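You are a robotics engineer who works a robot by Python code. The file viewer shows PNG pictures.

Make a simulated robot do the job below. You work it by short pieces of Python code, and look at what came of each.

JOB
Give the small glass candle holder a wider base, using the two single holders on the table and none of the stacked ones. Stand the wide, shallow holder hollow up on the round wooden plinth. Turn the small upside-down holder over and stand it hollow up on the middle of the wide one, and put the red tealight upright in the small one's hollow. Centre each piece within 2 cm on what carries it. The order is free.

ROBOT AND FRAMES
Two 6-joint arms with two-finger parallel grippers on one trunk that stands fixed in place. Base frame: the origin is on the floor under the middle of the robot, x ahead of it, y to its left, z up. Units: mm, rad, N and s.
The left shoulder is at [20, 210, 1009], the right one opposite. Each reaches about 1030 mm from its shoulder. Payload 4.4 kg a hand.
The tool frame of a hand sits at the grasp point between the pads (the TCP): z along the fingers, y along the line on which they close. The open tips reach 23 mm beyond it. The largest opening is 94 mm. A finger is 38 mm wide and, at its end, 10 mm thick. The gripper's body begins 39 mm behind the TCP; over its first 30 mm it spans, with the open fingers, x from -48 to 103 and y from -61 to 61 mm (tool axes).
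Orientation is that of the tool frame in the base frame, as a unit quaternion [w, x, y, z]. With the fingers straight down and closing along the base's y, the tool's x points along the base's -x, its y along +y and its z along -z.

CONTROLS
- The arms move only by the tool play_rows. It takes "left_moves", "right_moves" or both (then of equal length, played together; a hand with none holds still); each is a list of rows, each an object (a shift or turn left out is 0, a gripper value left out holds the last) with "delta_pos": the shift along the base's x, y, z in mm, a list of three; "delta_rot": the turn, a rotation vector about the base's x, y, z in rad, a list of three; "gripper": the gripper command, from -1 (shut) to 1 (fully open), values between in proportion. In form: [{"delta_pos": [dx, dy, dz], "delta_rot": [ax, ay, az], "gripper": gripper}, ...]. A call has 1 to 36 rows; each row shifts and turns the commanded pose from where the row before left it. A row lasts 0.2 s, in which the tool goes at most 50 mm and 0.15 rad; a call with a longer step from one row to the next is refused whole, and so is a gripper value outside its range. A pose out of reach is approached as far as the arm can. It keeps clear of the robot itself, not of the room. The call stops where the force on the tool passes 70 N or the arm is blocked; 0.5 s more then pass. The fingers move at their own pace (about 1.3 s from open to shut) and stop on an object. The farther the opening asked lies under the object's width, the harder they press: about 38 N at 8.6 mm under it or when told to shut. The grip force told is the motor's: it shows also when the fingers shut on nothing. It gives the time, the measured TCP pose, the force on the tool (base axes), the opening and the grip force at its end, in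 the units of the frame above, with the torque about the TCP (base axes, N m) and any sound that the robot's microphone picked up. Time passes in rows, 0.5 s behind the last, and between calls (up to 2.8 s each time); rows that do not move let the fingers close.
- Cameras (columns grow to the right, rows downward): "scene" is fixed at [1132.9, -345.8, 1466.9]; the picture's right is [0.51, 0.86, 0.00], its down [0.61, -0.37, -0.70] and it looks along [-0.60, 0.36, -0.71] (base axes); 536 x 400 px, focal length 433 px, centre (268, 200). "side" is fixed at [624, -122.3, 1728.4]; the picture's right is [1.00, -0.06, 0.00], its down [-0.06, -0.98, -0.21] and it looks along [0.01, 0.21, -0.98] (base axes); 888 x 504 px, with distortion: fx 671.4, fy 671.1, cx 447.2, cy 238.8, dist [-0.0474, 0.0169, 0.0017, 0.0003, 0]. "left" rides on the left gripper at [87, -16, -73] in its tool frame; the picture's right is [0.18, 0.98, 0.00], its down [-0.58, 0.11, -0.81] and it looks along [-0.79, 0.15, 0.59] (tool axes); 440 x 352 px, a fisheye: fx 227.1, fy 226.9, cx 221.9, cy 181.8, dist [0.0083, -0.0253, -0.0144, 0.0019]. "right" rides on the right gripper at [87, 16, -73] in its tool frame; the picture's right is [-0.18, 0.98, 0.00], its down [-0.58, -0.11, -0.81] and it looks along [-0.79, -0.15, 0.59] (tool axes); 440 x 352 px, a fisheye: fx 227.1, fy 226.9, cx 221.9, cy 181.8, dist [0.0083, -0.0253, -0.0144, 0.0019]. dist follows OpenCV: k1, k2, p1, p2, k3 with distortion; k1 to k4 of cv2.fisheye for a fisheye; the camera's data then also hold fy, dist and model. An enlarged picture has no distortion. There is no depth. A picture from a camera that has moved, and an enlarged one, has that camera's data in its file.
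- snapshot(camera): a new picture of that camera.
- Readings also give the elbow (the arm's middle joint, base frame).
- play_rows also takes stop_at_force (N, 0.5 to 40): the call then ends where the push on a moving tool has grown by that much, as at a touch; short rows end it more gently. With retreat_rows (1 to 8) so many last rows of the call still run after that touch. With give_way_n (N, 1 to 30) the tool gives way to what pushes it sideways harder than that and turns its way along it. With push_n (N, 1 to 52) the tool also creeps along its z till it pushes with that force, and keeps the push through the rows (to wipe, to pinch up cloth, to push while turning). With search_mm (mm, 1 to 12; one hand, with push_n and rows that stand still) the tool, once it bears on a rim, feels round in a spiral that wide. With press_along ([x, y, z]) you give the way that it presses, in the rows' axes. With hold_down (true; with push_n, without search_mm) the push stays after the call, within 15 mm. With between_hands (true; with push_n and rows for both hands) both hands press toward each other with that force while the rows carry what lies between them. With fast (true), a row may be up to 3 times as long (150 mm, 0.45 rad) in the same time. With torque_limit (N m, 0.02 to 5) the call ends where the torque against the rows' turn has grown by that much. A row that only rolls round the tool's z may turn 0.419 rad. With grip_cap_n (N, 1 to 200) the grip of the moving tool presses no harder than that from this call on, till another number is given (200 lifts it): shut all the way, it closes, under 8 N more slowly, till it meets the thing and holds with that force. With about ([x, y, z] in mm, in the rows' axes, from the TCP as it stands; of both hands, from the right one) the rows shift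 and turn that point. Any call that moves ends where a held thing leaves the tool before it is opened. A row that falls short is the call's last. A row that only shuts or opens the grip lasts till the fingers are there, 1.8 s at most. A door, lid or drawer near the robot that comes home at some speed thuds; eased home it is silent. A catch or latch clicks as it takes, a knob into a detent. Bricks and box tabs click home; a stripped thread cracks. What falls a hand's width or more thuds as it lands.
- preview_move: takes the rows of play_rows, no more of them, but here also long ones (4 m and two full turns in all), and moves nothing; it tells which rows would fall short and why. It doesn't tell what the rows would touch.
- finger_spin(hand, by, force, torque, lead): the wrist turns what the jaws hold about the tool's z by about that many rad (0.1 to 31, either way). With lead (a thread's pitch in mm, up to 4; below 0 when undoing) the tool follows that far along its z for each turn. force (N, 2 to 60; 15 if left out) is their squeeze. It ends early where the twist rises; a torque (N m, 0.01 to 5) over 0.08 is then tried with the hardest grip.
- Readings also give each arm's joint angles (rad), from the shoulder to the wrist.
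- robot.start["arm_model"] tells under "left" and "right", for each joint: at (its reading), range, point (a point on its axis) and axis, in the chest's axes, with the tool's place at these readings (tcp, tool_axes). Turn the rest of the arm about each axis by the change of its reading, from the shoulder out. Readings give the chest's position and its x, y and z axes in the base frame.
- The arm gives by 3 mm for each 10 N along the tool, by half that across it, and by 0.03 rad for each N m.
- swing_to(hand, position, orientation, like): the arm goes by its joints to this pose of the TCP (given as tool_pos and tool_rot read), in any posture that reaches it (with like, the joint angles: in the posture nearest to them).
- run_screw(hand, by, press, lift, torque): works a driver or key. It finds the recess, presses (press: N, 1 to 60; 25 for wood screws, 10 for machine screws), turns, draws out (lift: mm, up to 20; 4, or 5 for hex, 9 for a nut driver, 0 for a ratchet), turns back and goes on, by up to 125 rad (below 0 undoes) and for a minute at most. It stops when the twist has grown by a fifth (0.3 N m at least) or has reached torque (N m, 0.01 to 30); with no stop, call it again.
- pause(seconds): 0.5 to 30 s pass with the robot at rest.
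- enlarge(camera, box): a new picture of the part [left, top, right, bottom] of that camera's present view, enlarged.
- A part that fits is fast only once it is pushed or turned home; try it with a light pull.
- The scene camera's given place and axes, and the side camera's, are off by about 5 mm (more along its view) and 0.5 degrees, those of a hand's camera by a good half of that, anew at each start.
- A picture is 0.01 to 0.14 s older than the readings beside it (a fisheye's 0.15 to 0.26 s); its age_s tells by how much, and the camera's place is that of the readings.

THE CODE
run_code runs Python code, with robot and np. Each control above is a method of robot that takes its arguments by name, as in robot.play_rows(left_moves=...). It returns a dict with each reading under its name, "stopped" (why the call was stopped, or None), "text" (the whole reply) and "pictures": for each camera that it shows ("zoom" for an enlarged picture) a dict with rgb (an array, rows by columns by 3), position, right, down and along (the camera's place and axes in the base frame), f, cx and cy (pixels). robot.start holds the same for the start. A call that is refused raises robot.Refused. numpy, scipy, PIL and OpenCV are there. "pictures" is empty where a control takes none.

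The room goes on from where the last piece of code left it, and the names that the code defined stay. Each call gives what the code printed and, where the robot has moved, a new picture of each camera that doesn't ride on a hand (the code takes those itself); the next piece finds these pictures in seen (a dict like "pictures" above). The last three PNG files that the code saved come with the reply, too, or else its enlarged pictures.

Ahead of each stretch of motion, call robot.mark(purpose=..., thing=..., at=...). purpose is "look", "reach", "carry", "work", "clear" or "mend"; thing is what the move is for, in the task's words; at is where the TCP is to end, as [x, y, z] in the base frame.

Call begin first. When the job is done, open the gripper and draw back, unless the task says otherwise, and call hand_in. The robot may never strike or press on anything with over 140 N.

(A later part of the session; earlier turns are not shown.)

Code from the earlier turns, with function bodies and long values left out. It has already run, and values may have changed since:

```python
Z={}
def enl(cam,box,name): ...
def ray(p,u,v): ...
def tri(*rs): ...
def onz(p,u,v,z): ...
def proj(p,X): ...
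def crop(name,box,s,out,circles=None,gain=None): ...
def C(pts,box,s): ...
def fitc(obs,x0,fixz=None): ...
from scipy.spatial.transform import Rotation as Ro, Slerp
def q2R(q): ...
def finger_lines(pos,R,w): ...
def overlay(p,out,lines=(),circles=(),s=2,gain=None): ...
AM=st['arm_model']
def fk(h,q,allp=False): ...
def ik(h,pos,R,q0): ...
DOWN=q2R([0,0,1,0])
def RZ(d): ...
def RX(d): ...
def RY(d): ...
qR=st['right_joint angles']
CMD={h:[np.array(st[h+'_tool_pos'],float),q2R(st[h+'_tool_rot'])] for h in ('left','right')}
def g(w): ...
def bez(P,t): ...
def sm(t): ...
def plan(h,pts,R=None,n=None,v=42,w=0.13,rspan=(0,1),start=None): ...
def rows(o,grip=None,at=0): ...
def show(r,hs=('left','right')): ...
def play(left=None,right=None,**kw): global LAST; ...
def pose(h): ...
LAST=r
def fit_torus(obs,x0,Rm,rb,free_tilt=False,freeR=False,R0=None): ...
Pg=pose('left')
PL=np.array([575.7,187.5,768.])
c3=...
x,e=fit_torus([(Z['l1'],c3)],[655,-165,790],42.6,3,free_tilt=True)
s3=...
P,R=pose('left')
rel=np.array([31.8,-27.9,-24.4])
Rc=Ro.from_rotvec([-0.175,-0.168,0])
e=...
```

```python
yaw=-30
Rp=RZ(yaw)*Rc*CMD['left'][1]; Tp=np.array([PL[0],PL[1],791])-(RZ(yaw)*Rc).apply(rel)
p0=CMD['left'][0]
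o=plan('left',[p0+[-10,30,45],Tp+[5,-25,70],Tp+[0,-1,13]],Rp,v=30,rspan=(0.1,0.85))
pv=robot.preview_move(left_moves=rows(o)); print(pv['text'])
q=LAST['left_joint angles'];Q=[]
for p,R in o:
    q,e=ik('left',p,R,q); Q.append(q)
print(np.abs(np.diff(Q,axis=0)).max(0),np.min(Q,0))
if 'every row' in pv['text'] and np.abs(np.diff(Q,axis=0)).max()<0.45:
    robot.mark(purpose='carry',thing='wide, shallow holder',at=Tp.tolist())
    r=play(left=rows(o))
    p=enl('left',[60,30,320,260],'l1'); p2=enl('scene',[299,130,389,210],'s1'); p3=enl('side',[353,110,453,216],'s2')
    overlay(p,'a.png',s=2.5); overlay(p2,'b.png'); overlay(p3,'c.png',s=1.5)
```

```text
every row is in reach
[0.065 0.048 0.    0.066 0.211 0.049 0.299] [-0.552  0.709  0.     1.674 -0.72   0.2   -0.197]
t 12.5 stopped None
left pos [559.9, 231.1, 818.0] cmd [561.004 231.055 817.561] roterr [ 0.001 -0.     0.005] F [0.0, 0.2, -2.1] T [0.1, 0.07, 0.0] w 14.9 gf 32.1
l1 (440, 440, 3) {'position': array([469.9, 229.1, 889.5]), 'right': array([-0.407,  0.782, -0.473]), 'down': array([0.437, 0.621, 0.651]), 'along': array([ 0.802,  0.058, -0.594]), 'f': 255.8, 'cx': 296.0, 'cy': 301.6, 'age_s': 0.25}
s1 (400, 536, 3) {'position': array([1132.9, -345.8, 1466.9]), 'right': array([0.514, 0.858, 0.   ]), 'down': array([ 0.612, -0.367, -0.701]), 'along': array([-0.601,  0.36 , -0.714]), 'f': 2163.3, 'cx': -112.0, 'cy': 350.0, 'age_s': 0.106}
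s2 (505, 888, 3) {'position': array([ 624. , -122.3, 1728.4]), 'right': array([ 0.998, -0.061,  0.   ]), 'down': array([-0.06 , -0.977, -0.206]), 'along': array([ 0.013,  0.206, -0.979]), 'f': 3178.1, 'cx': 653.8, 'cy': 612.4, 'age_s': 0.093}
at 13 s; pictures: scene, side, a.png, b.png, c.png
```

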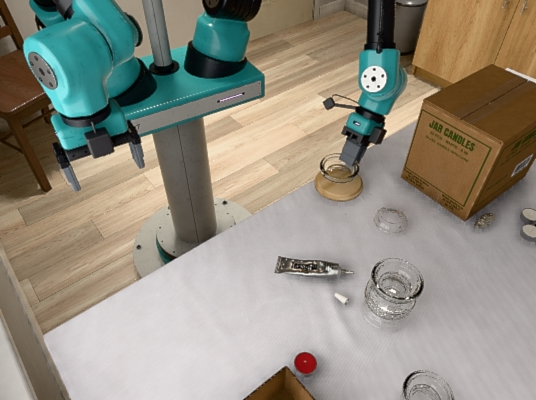

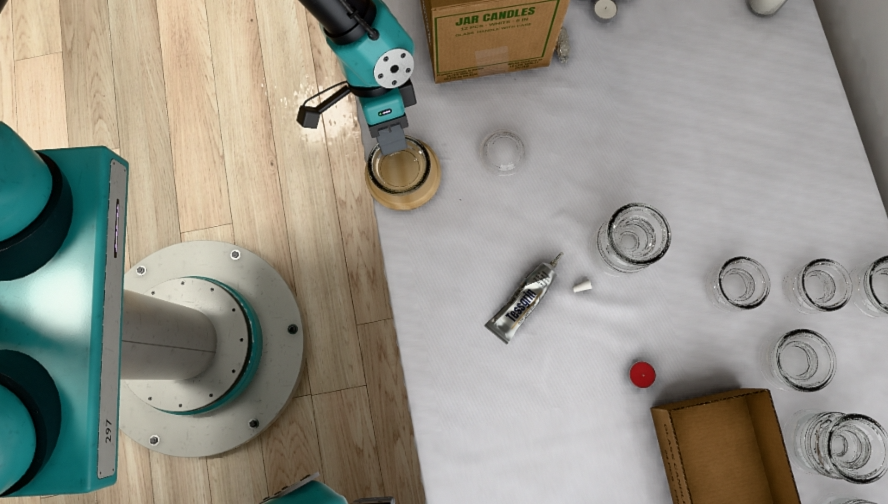

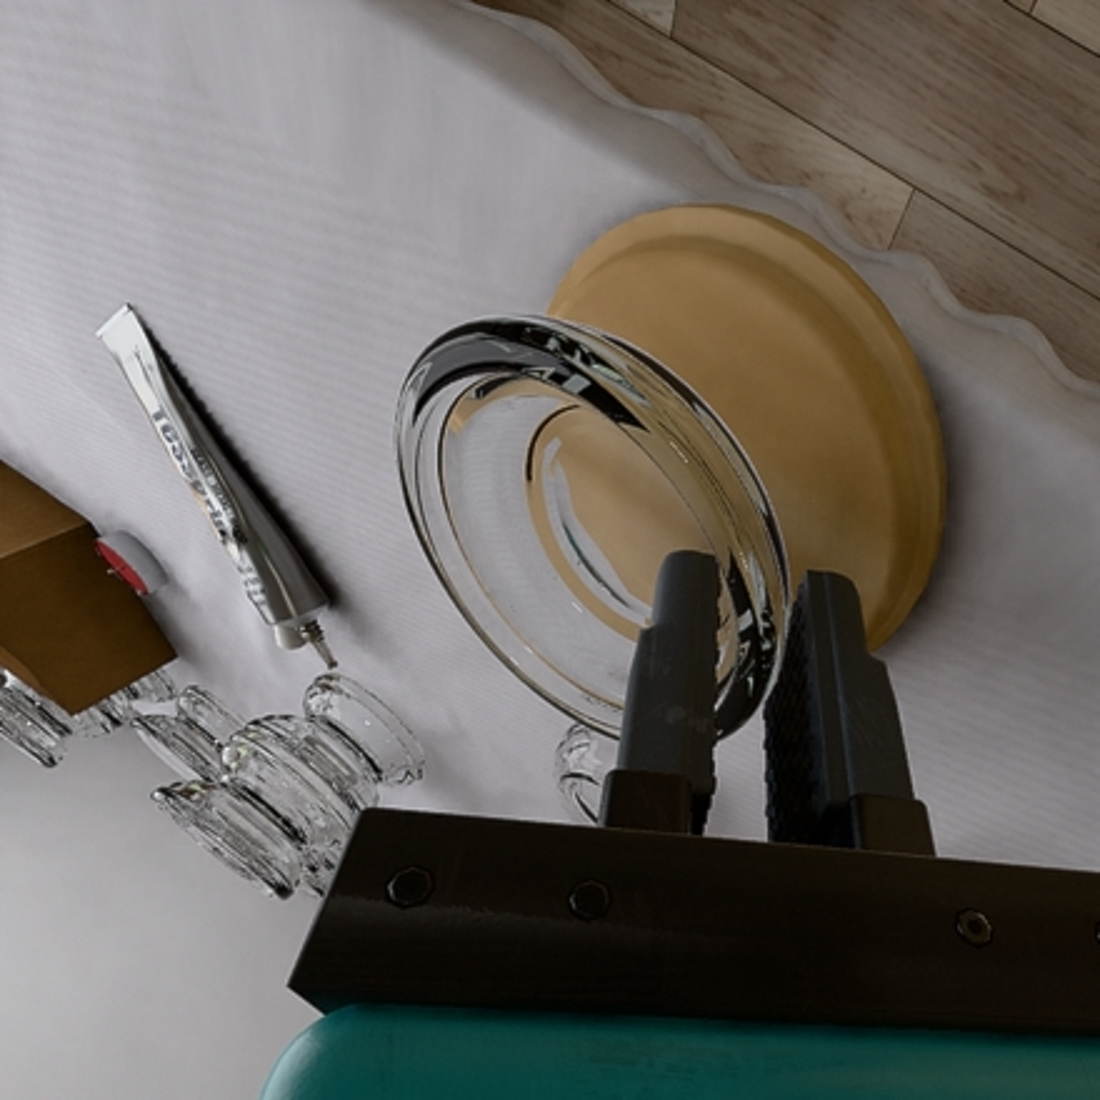

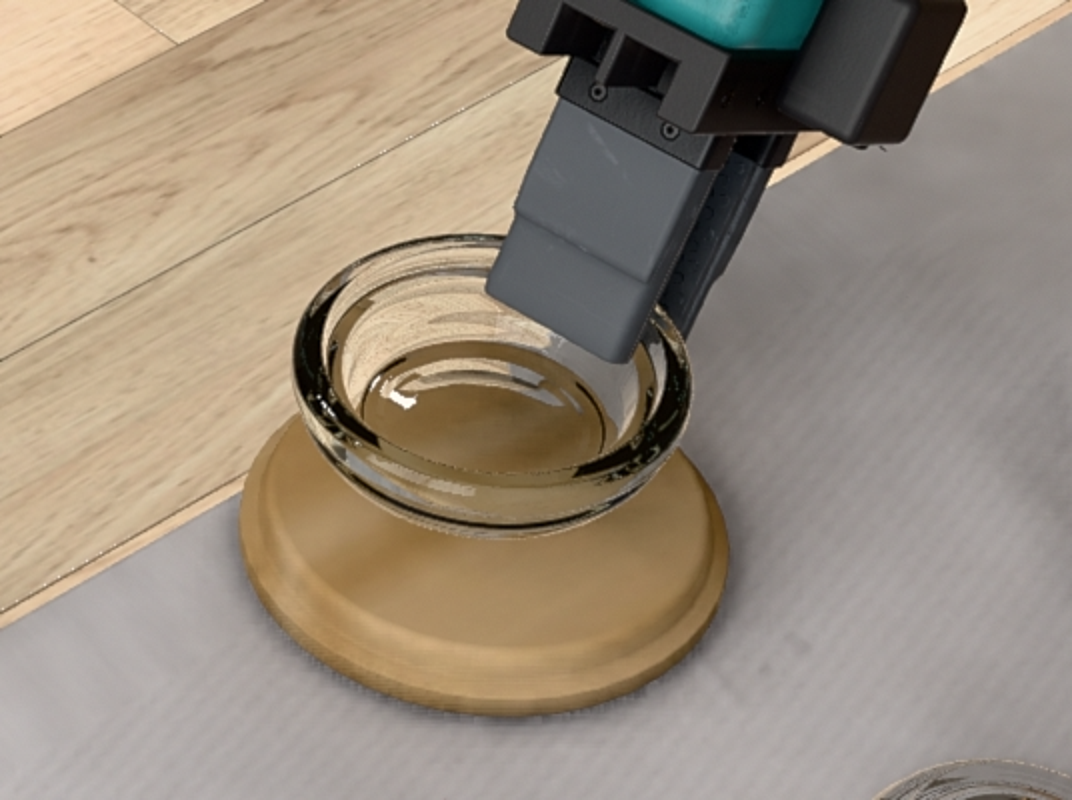

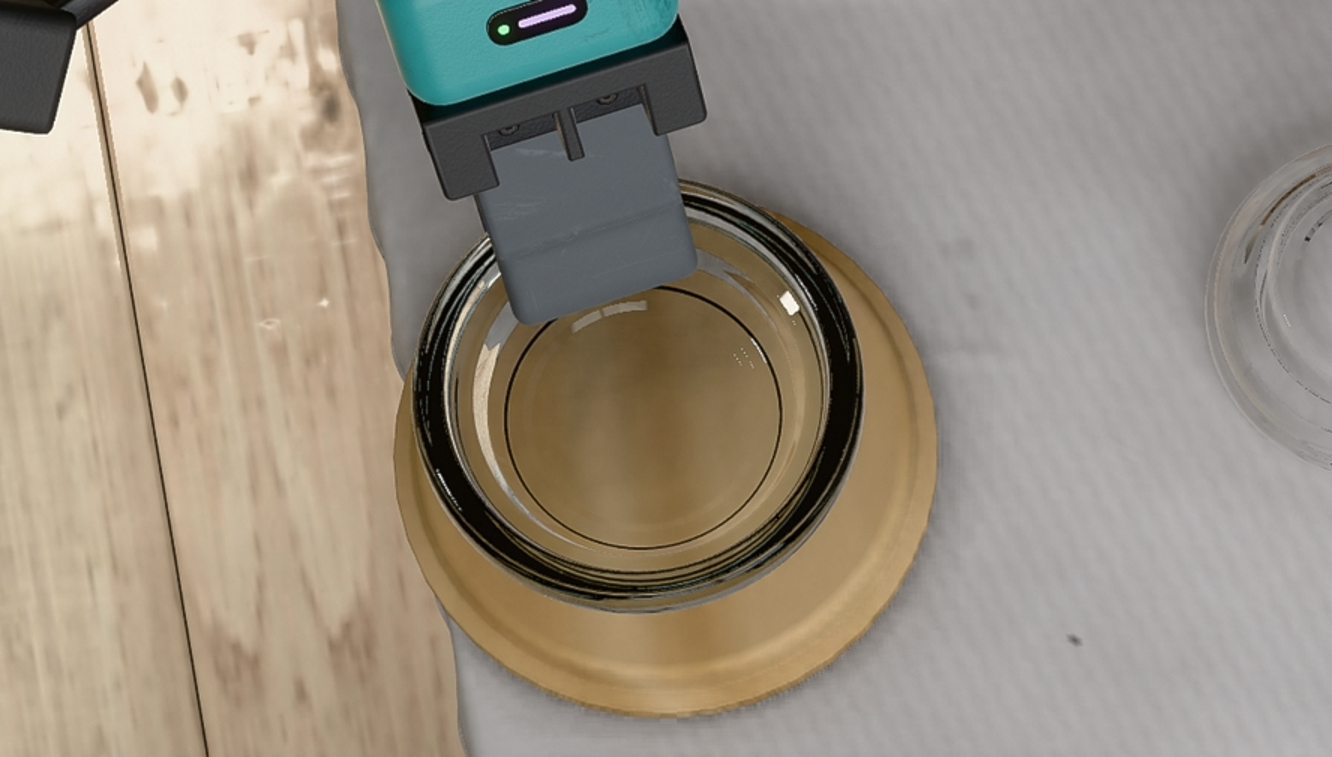

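```python
si=[(u/1.5,v/1.5) for u,v in [(413,390),(432,302),(484,235),(690,181),(770,213),(835,288),(863,390),(845,470),(430,478)]]
sc=[(u/2,v/2) for u,v in [(293,360),(310,300),(370,254),(460,233),(498,234),(660,307),(686,355),(692,400),(303,410)]]
print(fit_torus([(Z['s2'],si),(Z['s1'],sc)],[575,187,805],42.6,3,free_tilt=True))
c4=[(u/2.5,v/2.5) for u,v in [(395,440),(405,380),(445,335),(500,314),(405,505),(440,585),(490,652),(550,706),(612,738),(720,738),(760,706)]]
print(fit_torus([(Z['l1'],c4)],[575,187,805],42.6,3,free_tilt=True))
```

```text
(array([573.194, 181.831, 810.881,   0.028,   0.009,   0.   ]), 0.62)
(array([573.624, 188.326, 802.497,  -0.014,  -0.024,   0.   ]), 0.12)
at 13 s; pictures: none, as the robot has not moved
```

```python
r=play(left=[{'delta_pos':[1.3,1.8,-4]},{'delta_pos':[1.2,1.7,-4]},{'delta_pos':[0,0,-3]}]+[{'delta_pos':[0,0,-1.5]}]*8,stop_at_force=3)
print(r['text'][:300])
p2=enl('scene',[299,130,389,210],'s1'); overlay(p2,'b.png')
```

```text
t 14.7 stopped stopped in row 9 (left hand): the force on the tool changed by as much as was asked; the commanded pose now lies on the row's line, as far along as the tool got
left pos [563.0, 236.0, 802.3] cmd [563.  236.  802.3] roterr [0. 0. 0.] F [0.2, 0.2, -2.3] T [0.11, 0.05, -0.01] w 14.5 gf 32.2
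clock: 14.7
left_tool_pos: [563.0, 236.0, 802.3]
left_tool_rot: [0.031, -0.129, 0.96, -0.247]
left_force: [0.2, 0.2, -2.3]
left_torque: [0.11, 0.05, -0.01]
left_gripper_width: 14.5
left_grasp_force: 32.2
left_joint angles: [0.103, 0.752, 0.0, 1.916, 0.403, 0.393, -0.227]
left_elbow: [369.4, 349.9, 1
s1 (400, 536, 3) {'position': array([1132.9, -345.8, 1466.9]), 'right': array([0.514, 0.858, 0.   ]), 'down': array([ 0.612, -0.367, -0.701]), 'along': array([-0.601,  0.36 , -0.714]), 'f': 2163.3, 'cx': -112.0, 'cy': 350.0, 'age_s': 0.125}
at 15 s; pictures: scene, side, s1.png, b.png
```

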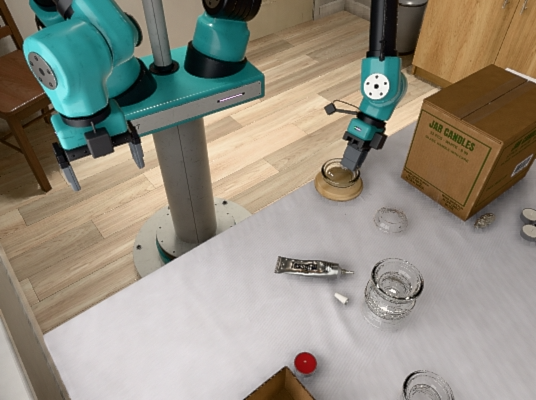

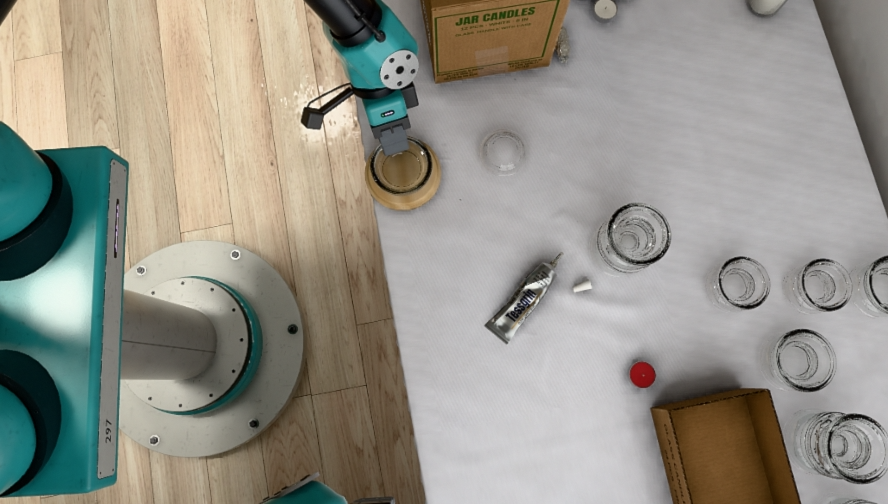

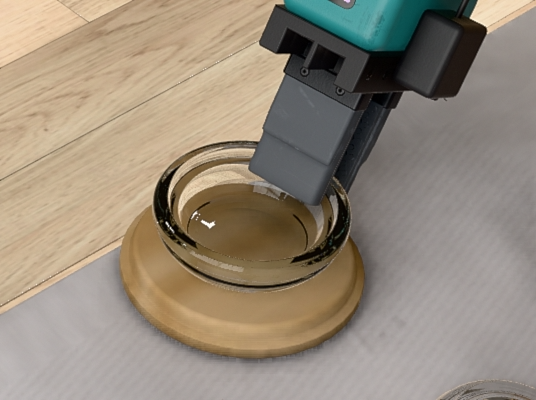

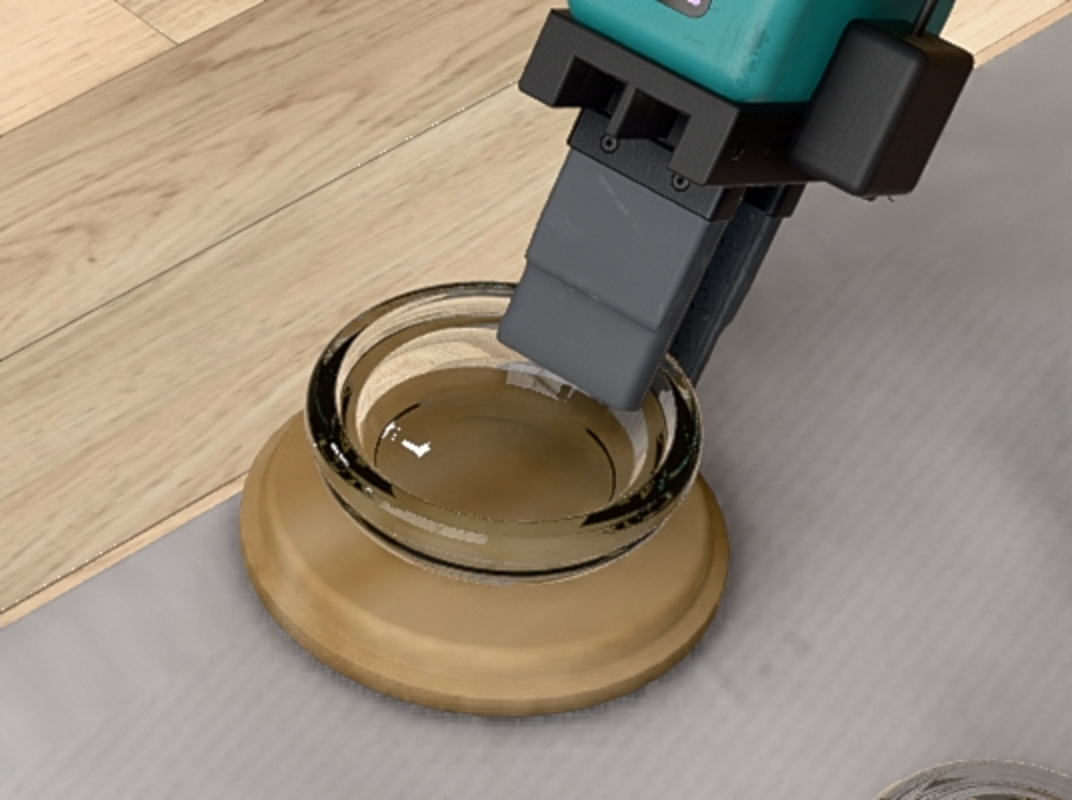

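```python
SM=np.array([730.3,213.8,749.])
Rs=RZ(7)*DOWN
p0,R0=CMD['left']; p0=p0+[0,0,-1]; tz=R0.apply([0,0,1])
tgt=SM+[0,0,42]
o=plan('left',[p0-75*tz,np.array([660,215,885.]),tgt+[0,0,85],tgt],Rs,v=30,rspan=(0.1,0.6),start=(p0,R0))
q=LAST['left_joint angles']
for p,R in o:
    q,e=ik('left',p,R,q); print(p,'tip',p+23*R.apply([0,0,1]),'wrist',fk('left',q,True)[2][5],'corner',p+R.apply([-35,75,-90]),round(e,1))
```

```text
[563.  236.  801.3] tip [565.834 225.279 781.15 ] wrist [541.206 318.482 956.383] corner [568.255 350.511 843.84 ] 0.0
[562.58  238.13  805.493] tip [565.414 227.408 785.343] wrist [540.785 320.611 960.576] corner [567.834 352.64  848.033] 0.0
[563.654 243.382 818.544] tip [566.488 232.661 798.394] wrist [541.859 325.864 973.627] corner [568.909 357.893 861.085] 0.0
[574.549 246.703 838.833] tip [576.938 237.285 817.986] wrist [556.178 319.149 999.28 ] corner [582.515 358.037 888.745] 0.0
[597.145 243.36  855.236] tip [598.831 236.226 833.435] wrist [ 584.178  298.232 1023.015] corner [609.678 348.233 916.837] 0.0
[623.183 236.88  864.118] tip [624.223 232.14  841.635] wrist [ 615.185  273.321 1037.141] corner [640.291 333.907 936.526] 0.0
[650.362 229.661 867.156] tip [650.821 227.395 844.273] wrist [ 646.827  247.066 1043.263] corner [671.99  317.567 949.344] 0.0
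[677.621 222.85  864.107] tip [677.621 222.85  841.107] wrist [ 677.622  222.815 1041.107] corner [703.22  301.556 954.107] 0.0
[702.945 217.47  852.999] tip [702.945 217.47  829.999] wrist [ 702.947  217.435 1029.999] corner [728.544 296.177 942.999] 0.0
[721.462 214.569 832.124] tip [721.462 214.569 809.124] wrist [ 721.463  214.533 1009.124] corner [747.061 293.275 922.124] 0.0
[728.812 213.87  809.806] tip [728.812 213.87  786.806] wrist [728.813 213.834 986.806] corner [754.411 292.576 899.806] 0.0
[730.216 213.802 795.722] tip [730.216 213.802 772.722] wrist [730.218 213.767 972.722] corner [755.815 292.508 885.722] 0.0
[730.3 213.8 791. ] tip [730.3 213.8 768. ] wrist [730.302 213.765 968.   ] corner [755.899 292.506 881.   ] 0.0
at 15 s; pictures: none, as the robot has not moved
```

```python
o=plan('left',[p0+[-3,14,70],np.array([600,195,895.]),tgt+[0,-5,100],tgt],Rs,v=30,rspan=(0.04,0.45),start=(p0,R0))
q=LAST['left_joint angles']; dmin=1e9
def boxdist(X):
    e1=np.array([178,20.]);e1/=np.linalg.norm(e1); e2=np.array([-e1[1],e1[0]]); d=X[:2]-np.array([630,336.]); a,b=d@e1,d@e2
    return np.linalg.norm([max(-a,0,a-180),max(-b,0),max(X[2]-965,0)])
for p,R in o:
    q,e=ik('left',p,R,q); d=min(boxdist(p+R.apply([x,y,z])) for x,y in ((-35,75),(-55,45),(35,75)) for z in (-40,-90,-140,-177)); dmin=min(d,dmin)
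    print(p,'tip',p+23*R.apply([0,0,1]),round(d),round(e,1))
rw=rows(o,1.0,4)
if dmin>22:
    robot.mark(purpose='clear',thing='wide, shallow holder',at=o[3][0].tolist())
    r=play(left=[{'delta_pos':[0,0,-1],'gripper':g(31)},{}])
    if r['left_gripper_width']>28 and not r['stopped']:
        robot.mark(purpose='reach',thing='small upside-down holder',at=(SM+[0,0,23]).tolist())
        r=play(left=rw)
        p=enl('left',[80,30,340,240],'l1'); p2=enl('scene',[350,175,440,250],'s1'); p3=enl('side',[353,120,453,216],'s2')
        fl=finger_lines(*pose('left'),r['left_gripper_width']); circ=[(SM+[0,0,2],38.3,(255,0,0)),(SM+[0,0,25],26,(0,255,0))]
        overlay(p,'a.png',fl,circ,s=2.5); overlay(p2,'b.png',fl,circ); overlay(p3,'c.png',s=1)
```

```text
[563.  236.  801.3] tip [565.834 225.279 781.15 ] 36 0.0
[562.889 236.653 804.859] tip [565.723 225.932 784.709] 36 0.0
[563.133 237.903 815.634] tip [565.848 227.52  795.291] 35 0.0
[566.215 237.402 833.396] tip [568.384 228.667 812.23 ] 31 0.0
[577.503 232.136 854.165] tip [578.98  225.741 832.121] 23 0.0
[596.859 224.462 868.302] tip [597.683 220.601 845.643] 23 0.0
[620.272 217.737 874.93 ] tip [620.518 216.484 851.966] 36 0.0
[645.094 212.992 875.412] tip [645.094 212.992 852.412] 49 0.0
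[669.73  210.307 870.415] tip [669.73  210.307 847.415] 54 0.0
[692.683 209.502 859.883] tip [692.683 209.502 836.883] 57 0.0
[711.894 210.225 843.535] tip [711.894 210.225 820.535] 59 0.0
[724.49  211.765 822.787] tip [724.49  211.765 799.787] 59 0.0
[729.216 212.979 805.4  ] tip [729.216 212.979 782.4  ] 58 0.0
[730.235 213.613 794.615] tip [730.235 213.613 771.615] 57 0.0
[730.3 213.8 791. ] tip [730.3 213.8 768. ] 57 0.0
t 15.3 stopped None
left pos [563.2, 234.4, 801.8] cmd [563.  236.  801.3] roterr [-0.002 -0.    -0.008] F [-0.6, -0.1, -0.8] T [0.02, -0.04, 0.03] w 30.6 gf 0.0
t 18.4 stopped None
left pos [730.0, 214.5, 790.5] cmd [730.3 213.8 791. ] roterr [-0.002  0.002 -0.004] F [-0.5, 1.2, -0.9] T [-0.03, 0.01, 0.0] w 94.0 gf 0.1
l1 (440, 440, 3) {'position': array([645.6, 186.9, 864.4]), 'right': array([-0.299,  0.954, -0.003]), 'down': array([0.567, 0.18 , 0.804]), 'along': array([ 0.767,  0.239, -0.595]), 'f': 269.2, 'cx': 248.5, 'cy': 311.9, 'age_s': 0.256}
s1 (400, 536, 3) {'position': array([1132.9, -345.8, 1466.9]), 'right': array([0.514, 0.858, 0.   ]), 'down': array([ 0.612, -0.367, -0.701]), 'along': array([-0.601,  0.36 , -0.714]), 'f': 2307.6, 'cx': -409.3, 'cy': 133.3, 'age_s': 0.111}
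s2 (505, 888, 3) {'position': array([ 624. , -122.3, 1728.4]), 'right': array([ 0.998, -0.061,  0.   ]), 'down': array([-0.06 , -0.977, -0.206]), 'along': array([ 0.013,  0.206, -0.979]), 'f': 3511.9, 'cx': 675.9, 'cy': 623.7, 'age_s': 0.098}
at 18 s; pictures: scene, side, a.png, b.png, c.png
```

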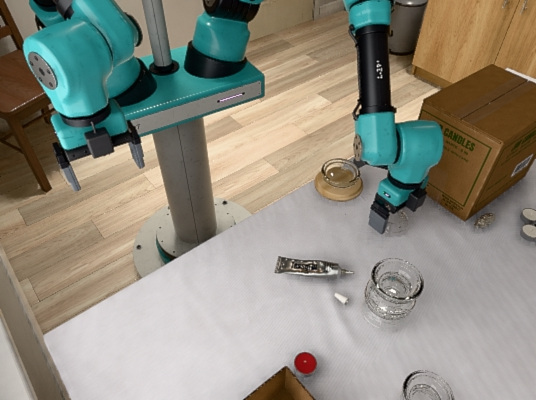

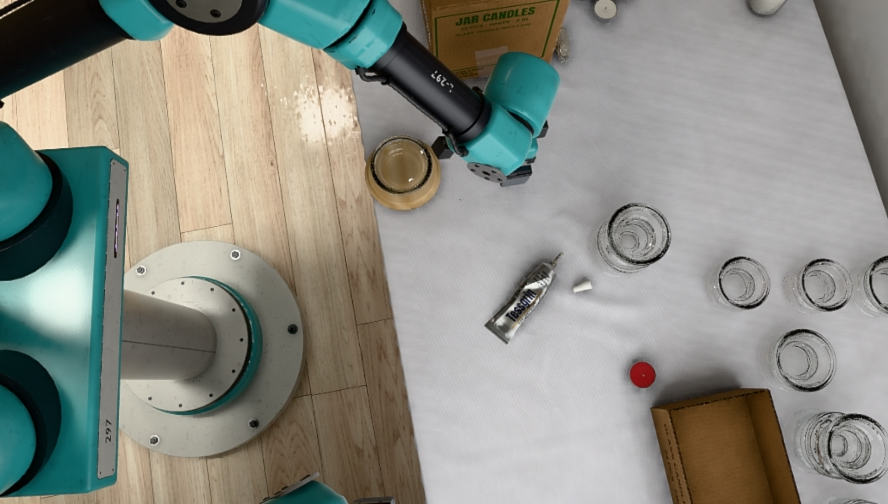

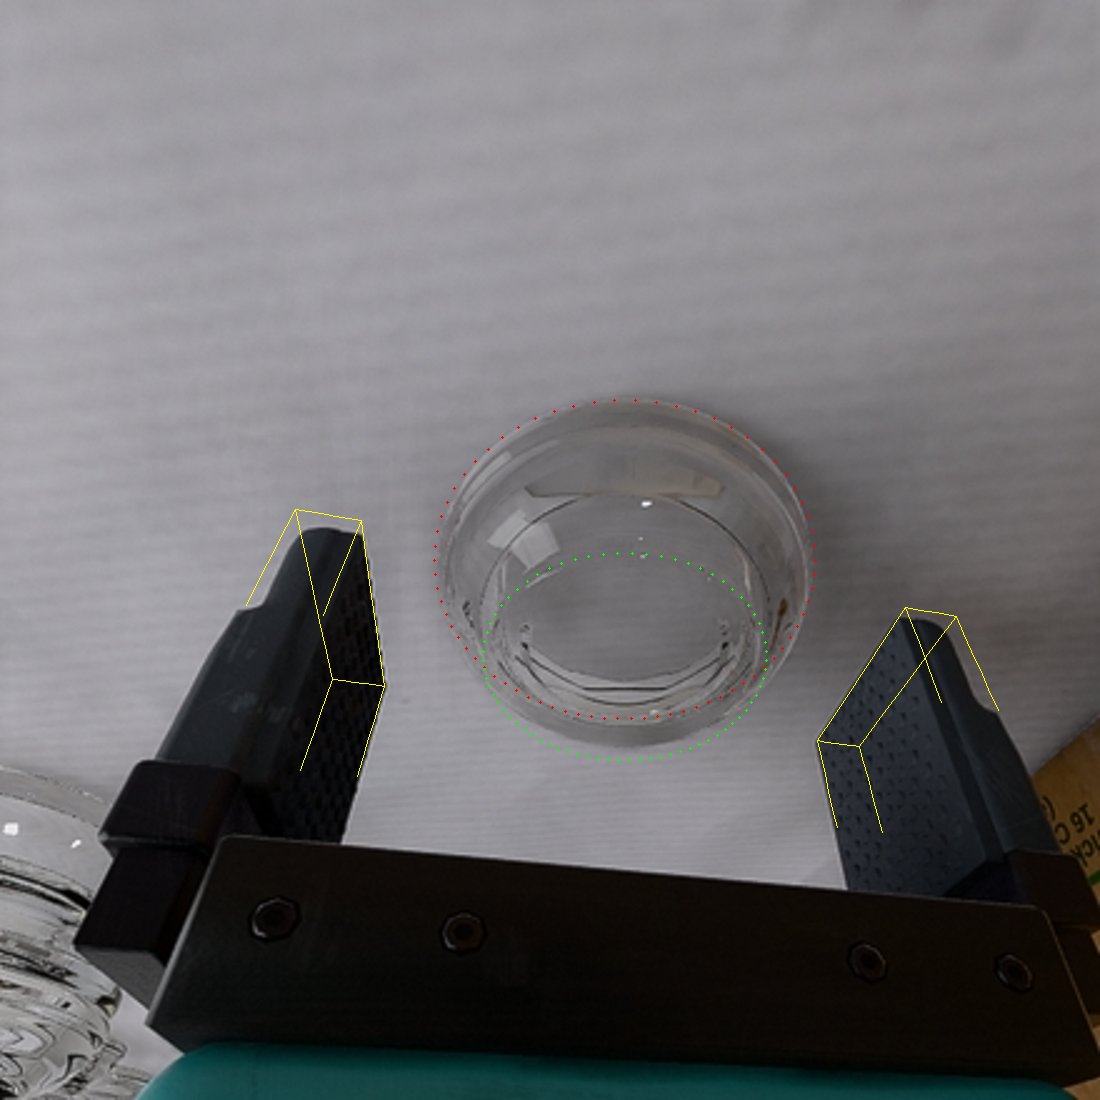

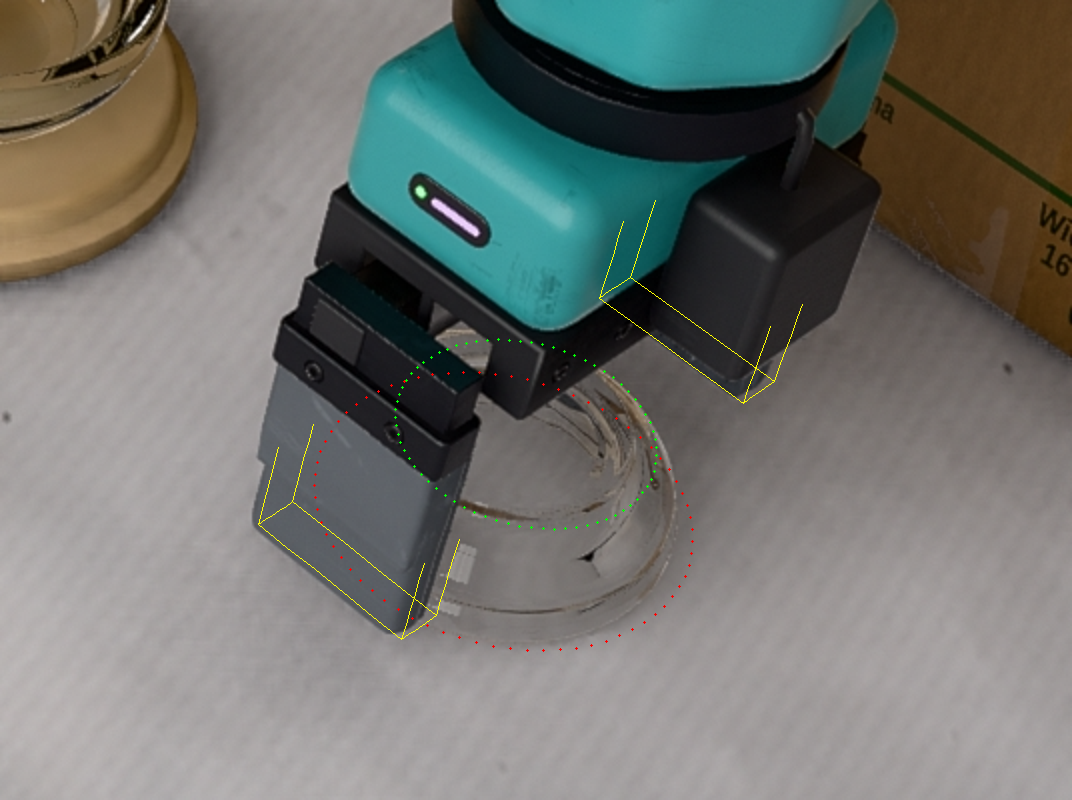

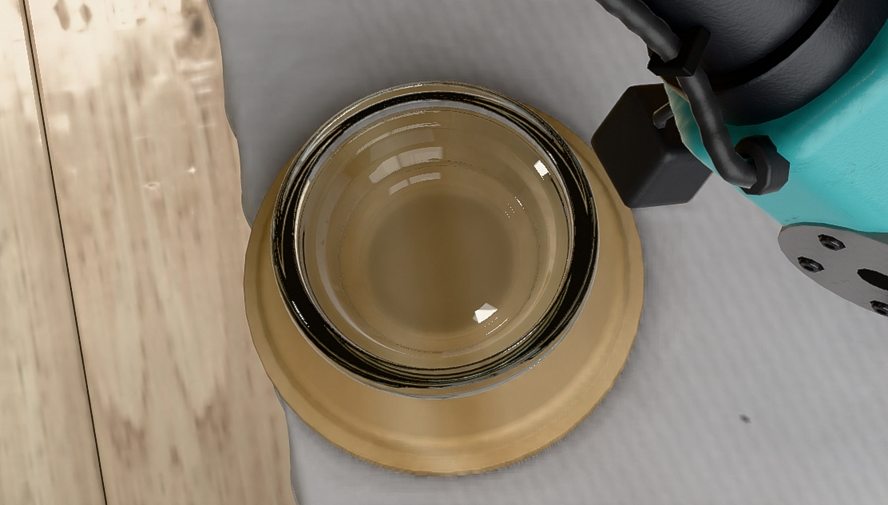

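```python
r=play(left=[{'delta_pos':[0,-0.4,-5],'gripper':g(88)},{'delta_pos':[0,-0.4,-5]},{'delta_pos':[0,0,-4]},{'delta_pos':[0,0,-2]}]+[{'delta_pos':[0,0,-1.2]}]*9,stop_at_force=3)
p=enl('left',[80,60,340,260],'l1'); overlay(p,'a.png',s=2.5,gain=1.5)
```

```text
t 20.6 stopped stopped in row 9 (left hand): the force on the tool changed by as much as was asked; the commanded pose now lies on the row's line, as far along as the tool got
left pos [730.7, 212.6, 773.4] cmd [730.7 212.6 773.4] roterr [0. 0. 0.] F [-0.7, -0.8, 0.0] T [0.06, -0.03, 0.01] w 88.2 gf 0.1
l1 (440, 440, 3) {'position': array([645.9, 185.4, 847.2]), 'right': array([-0.299,  0.954, -0.001]), 'down': array([0.568, 0.179, 0.803]), 'along': array([ 0.767,  0.24 , -0.595]), 'f': 296.5, 'cx': 246.9, 'cy': 263.6, 'age_s': 0.242}
at 21 s; pictures: scene, side, l1.png, a.png
```

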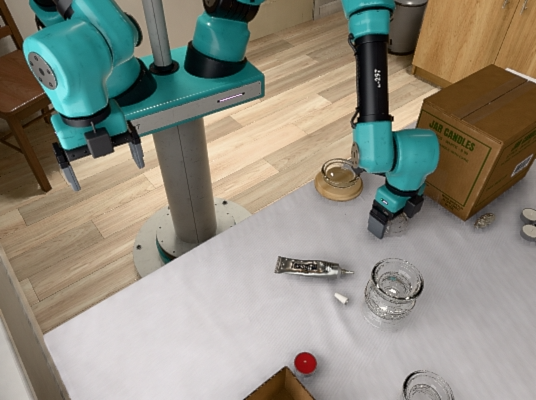

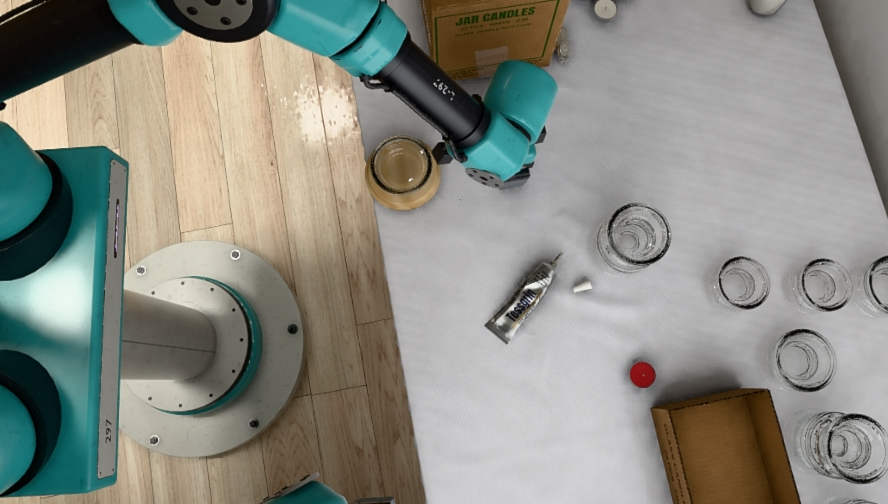

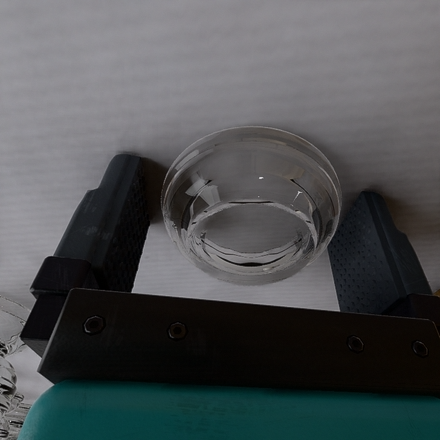

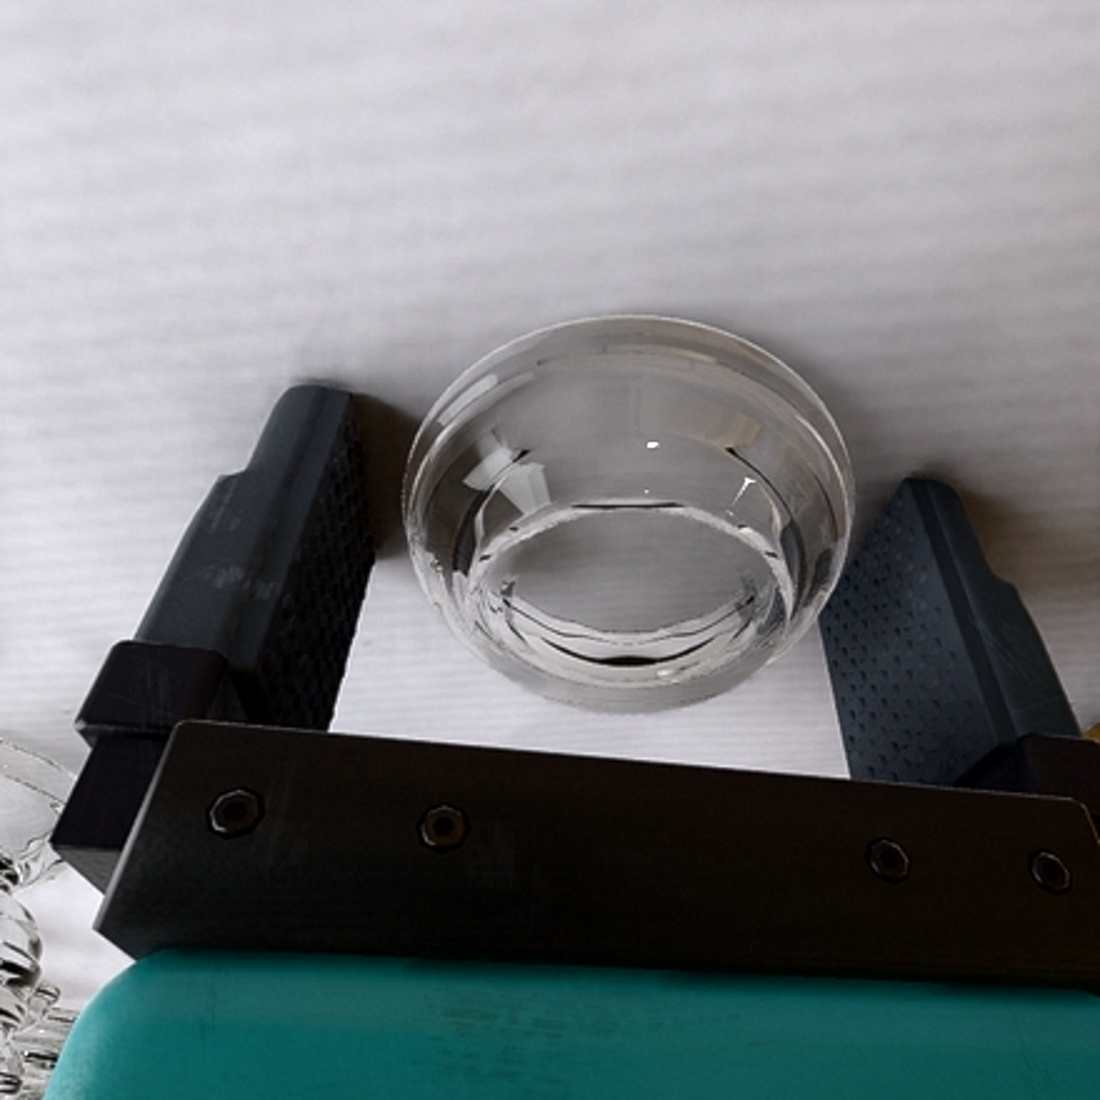

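```python
r=play(left=[{'delta_pos':[0,1,0],'gripper':-1},{},{}],grip_cap_n=25)
Ps=pose('left'); enl('left',[80,60,340,260],'l_g0')
HO=np.array([600,40,1000.])
if 70<r['left_gripper_width']<79:
    robot.mark(purpose='carry',thing='small holder',at=(HO+[0,23,0]).tolist())
    o=plan('left',[CMD['left'][0]+[-2,-3,32]],v=10)
    r=play(left=rows(o))
p=enl('left',[80,60,340,260],'l1'); overlay(Z['l_g0'],'b.png',s=2,gain=1.5); overlay(p,'a.png',s=2,gain=1.5)
p2=enl('scene',[350,165,440,240],'s1')
```

```text
t 22.0 stopped None
left pos [729.7, 213.7, 773.3] cmd [730.7 213.6 773.4] roterr [ 0. -0.  0.] F [-0.5, -0.9, -0.2] T [0.03, 0.03, -0.01] w 74.3 gf 21.8
l_g0 (440, 440, 3) {'position': array([644. , 186.7, 846.8]), 'right': array([-0.297,  0.955, -0.002]), 'down': array([0.567, 0.177, 0.804]), 'along': array([ 0.768,  0.238, -0.594]), 'f': 296.5, 'cx': 246.9, 'cy': 263.6, 'age_s': 0.235}
t 23.3 stopped None
left pos [729.7, 211.0, 807.1] cmd [728.7 210.6 805.4] roterr [ 0. -0.  0.] F [0.2, 0.5, -1.1] T [-0.01, 0.03, -0.01] w 74.3 gf 22.4
l1 (440, 440, 3) {'position': array([643.7, 185.2, 878.1]), 'right': array([-0.298,  0.955, -0.002]), 'down': array([0.566, 0.178, 0.805]), 'along': array([ 0.769,  0.239, -0.593]), 'f': 296.5, 'cx': 246.9, 'cy': 263.6, 'age_s': 0.232}
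s1 (400, 536, 3) {'position': array([1132.9, -345.8, 1466.9]), 'right': array([0.514, 0.858, 0.   ]), 'down': array([ 0.612, -0.367, -0.701]), 'along': array([-0.601,  0.36 , -0.714]), 'f': 2307.6, 'cx': -409.3, 'cy': 186.7, 'age_s': 0.121}
at 23 s; pictures: scene, side, b.png, a.png, s1.png
```

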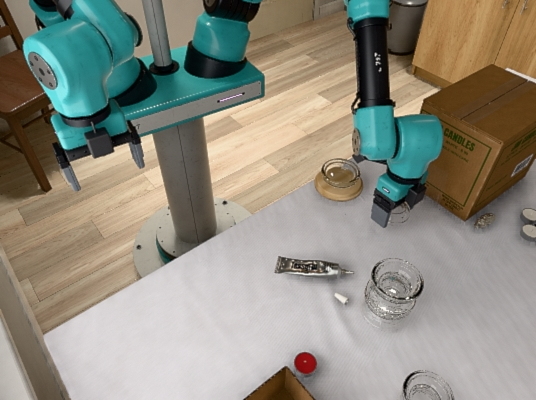

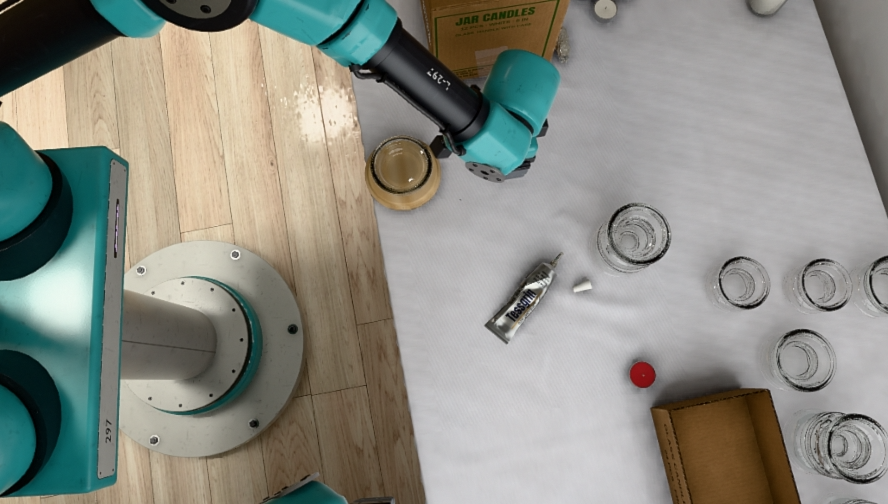

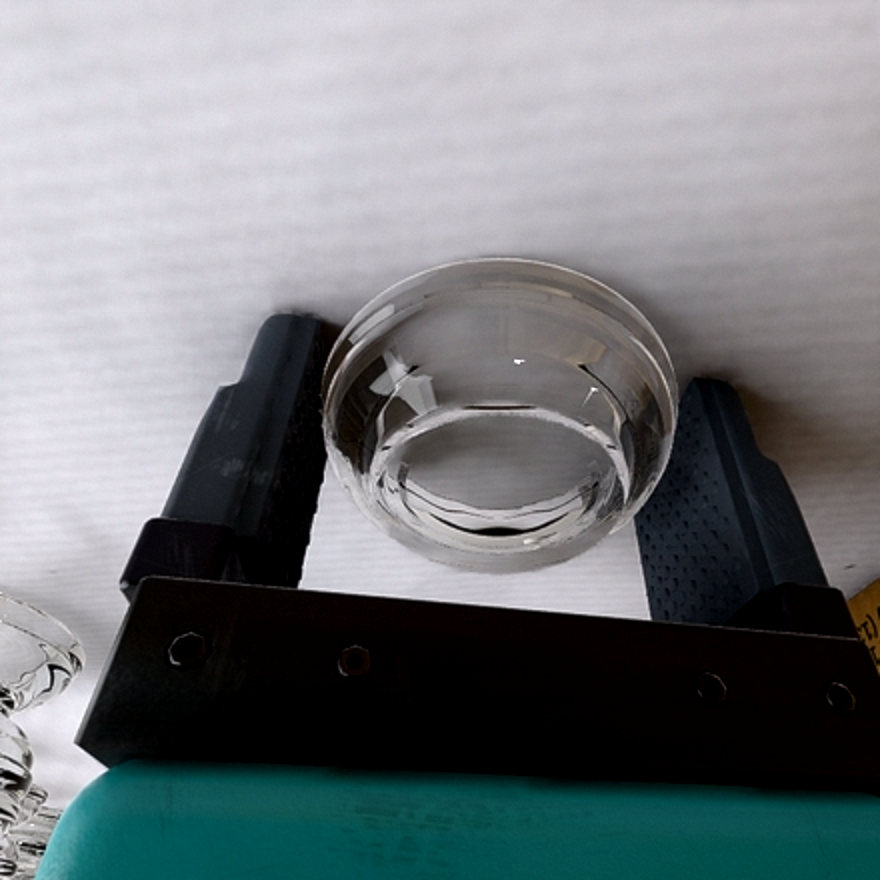

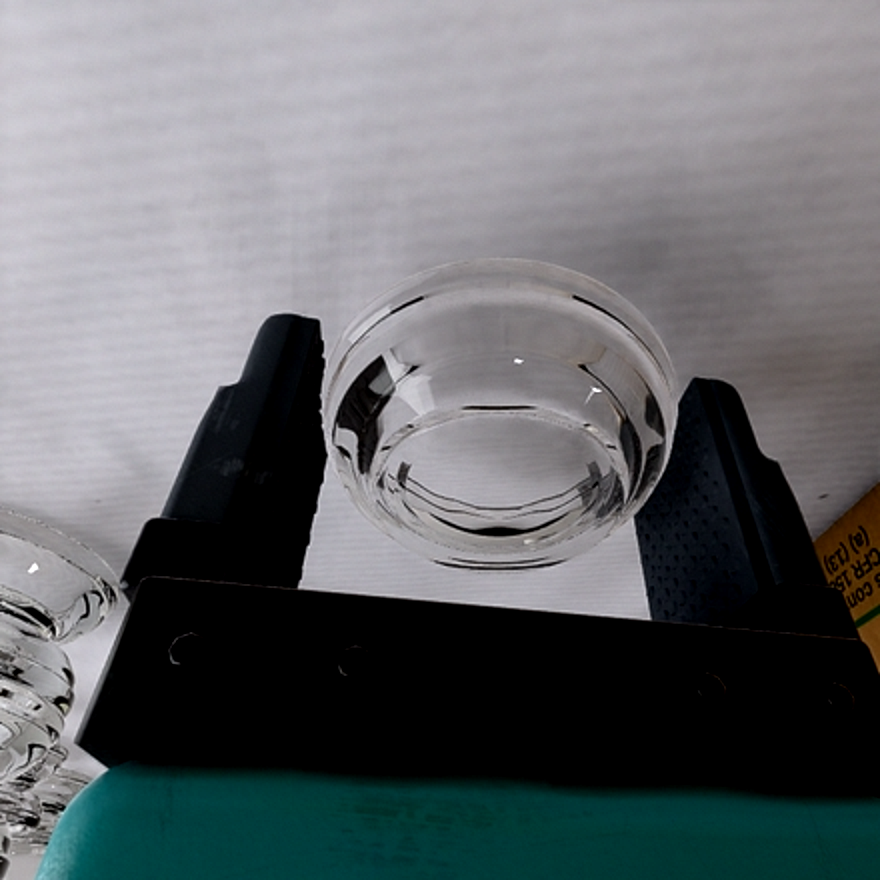

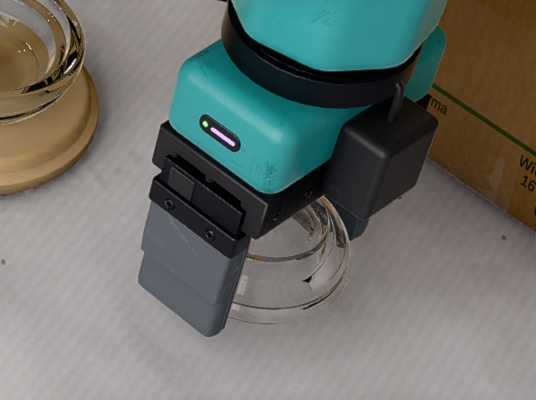

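```python
HO=np.array([640,0,960.])
RL=RX(-90)*DOWN; RR=RX(90)*RZ(-90)*DOWN
def wrist_pts(h,q):
    m=AM[h]; R=Ro.identity()
    for i in range(5): R=R*Ro.from_rotvec(np.array(m['axis'][i])*(q[i]-m['at'][i]))
    w=fk(h,q,True)[2][5]; return w,w-100*R.apply(m['axis'][5])
n=22
oL=plan('left',[CMD['left'][0]+[-15,-30,95],HO+[0,23,0]],RL,n=n,rspan=(0.15,1))
oR=plan('right',[HO+[-10,-170,10],HO+[0,-23-22,0]],RR,n=n,rspan=(0,0.95))
for h,o in (('left',oL),('right',oR)):
    q=LAST[h+'_joint angles']
    for p,R in o[::2]:
        q,e=ik(h,p,R,q); w,pl=wrist_pts(h,q); print(h,p.round(),q,round(e,1),w.round(),pl.round(),round(boxdist(w)))
    print(max((b[1]*a[1].inv()).magnitude() for a,b in zip(o[:-1],o[1:])))
print(robot.preview_move(left_moves=rows(oL),right_moves=rows(oR))['text'])
for yaw in (-90,-45,0):
    qq,e=ik('right',np.array([575,188,825]),RZ(yaw)*DOWN,qR); print(yaw,qq,e,wrist_pts('right',qq))
```

```text
left [729. 211. 805.] [-0.073  1.003  0.     1.463 -0.509  0.772  0.577] 0.0 [729. 211. 982.] [685. 121. 983.] 136
left [728. 209. 811.] [-0.078  0.994  0.     1.467 -0.506  0.777  0.578] 0.0 [728. 209. 988.] [684. 119. 988.] 139
left [724. 202. 827.] [-0.096  0.97   0.     1.481 -0.497  0.792  0.585] 0.0 [ 725.  202. 1004.] [ 680.  113. 1004.] 149
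left [717. 187. 851.] [-0.113  0.927  0.     1.489 -0.371  0.788  0.497] 0.0 [ 717.  203. 1027.] [ 679.  111. 1035.] 155
left [708. 167. 875.] [-0.104  0.884  0.     1.468 -0.055  0.781  0.24 ] 0.0 [ 705.  222. 1043.] [ 691.  127. 1073.] 145
left [697. 145. 895.] [-0.086  0.856  0.     1.45   0.254  0.815 -0.004] 0.0 [ 693.  235. 1047.] [ 702.  149. 1098.] 135
left [685. 120. 912.] [-0.063  0.844  0.     1.443  0.54   0.879 -0.225] 0.0 [ 681.  242. 1041.] [ 710.  173. 1107.] 125
left [673.  94. 928.] [-0.039  0.846  0.     1.449  0.8    0.967 -0.421] 0.0 [ 669.  242. 1026.] [ 714.  193. 1101.] 116
left [661.  68. 941.] [-0.02   0.865  0.     1.465  1.031  1.077 -0.593] 0.0 [ 658.  233. 1004.] [ 716.  205. 1081.] 113
left [649.  43. 952.] [-0.012  0.894  0.     1.485  1.214  1.194 -0.727] 0.0 [648. 218. 981.] [ 715.  206. 1054.] 121
left [642.  28. 958.] [-0.012  0.917  0.     1.497  1.314  1.273 -0.8  ] 0.0 [642. 205. 965.] [ 714.  202. 1035.] 132
left [640.  23. 960.] [-0.014  0.926  0.     1.501  1.346  1.3   -0.823] 0.0 [640. 200. 960.] [ 713.  200. 1028.] 136
0.11210574617125901
right [ 542. -295. 1012.] [-0.084  0.383  0.     2.007 -0.476  0.841  0.42 ] 0.0 [ 542. -295. 1188.] [ 583. -386. 1188.] 675
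right [ 546. -290. 1010.] [-0.084  0.4    0.     1.975 -0.422  0.869  0.408] 0.0 [ 550. -295. 1187.] [ 588. -388. 1183.] 674
right [ 555. -275. 1005.] [-0.081  0.453  0.     1.88  -0.272  0.954  0.386] 0.0 [ 574. -296. 1180.] [ 600. -392. 1166.] 670
right [ 571. -251.  998.] [-0.067  0.535  0.     1.739 -0.057  1.086  0.39 ] 0.0 [ 608. -299. 1164.] [ 619. -394. 1134.] 666
right [ 587. -222.  990.] [-0.044  0.62   0.     1.608  0.158  1.213  0.436] 0.0 [ 639. -302. 1139.] [ 633. -391. 1093.] 661
right [ 601. -193.  983.] [-0.02   0.696  0.     1.509  0.366  1.307  0.51 ] 0.0 [ 660. -302. 1109.] [ 640. -381. 1049.] 655
right [ 614. -162.  976.] [0.003 0.761 0.    1.449 0.575 1.362 0.595] 0.0 [ 670. -298. 1074.] [ 638. -362. 1004.] 645
right [ 624. -131.  971.] [0.022 0.814 0.    1.428 0.79  1.379 0.674] 0.0 [ 671. -288. 1038.] [ 625. -334.  961.] 629
right [632. -99. 966.] [0.034 0.858 0.    1.444 1.014 1.367 0.731] 0.0 [ 662. -269. 1001.] [ 603. -296.  925.] 607
right [637. -69. 962.] [0.038 0.892 0.    1.486 1.227 1.345 0.756] 0.0 [ 646. -246.  971.] [ 577. -253.  899.] 582
right [639. -51. 961.] [0.026 0.909 0.    1.503 1.314 1.329 0.756] 0.0 [ 639. -228.  961.] [ 567. -228.  892.] 564
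right [640. -45. 960.] [0.018 0.913 0.    1.501 1.32  1.323 0.755] 0.0 [ 640. -222.  960.] [ 567. -222.  891.] 558
0.13361372264071464
every row is in reach
-90 [-0.685  1.134  0.     1.558 -0.414  0.72   2.606] 4.439006015052844e-13 (array([ 575.007,  188.006, 1002.   ]), array([ 661.019,  136.992, 1001.999]))
-45 [-0.685  1.134  0.     1.558 -0.414  0.72   1.821] 2.3585051951806617e-13 (array([ 575.004,  188.013, 1002.   ]), array([ 661.016,  137.   , 1001.999]))
0 [-0.685  1.134  0.     1.558 -0.414  0.72   1.035] 1.1694940385238107e-12 (array([ 574.996,  188.016, 1002.   ]), array([ 661.01 ,  137.005, 1001.999]))
at 23 s; pictures: scene, side
```

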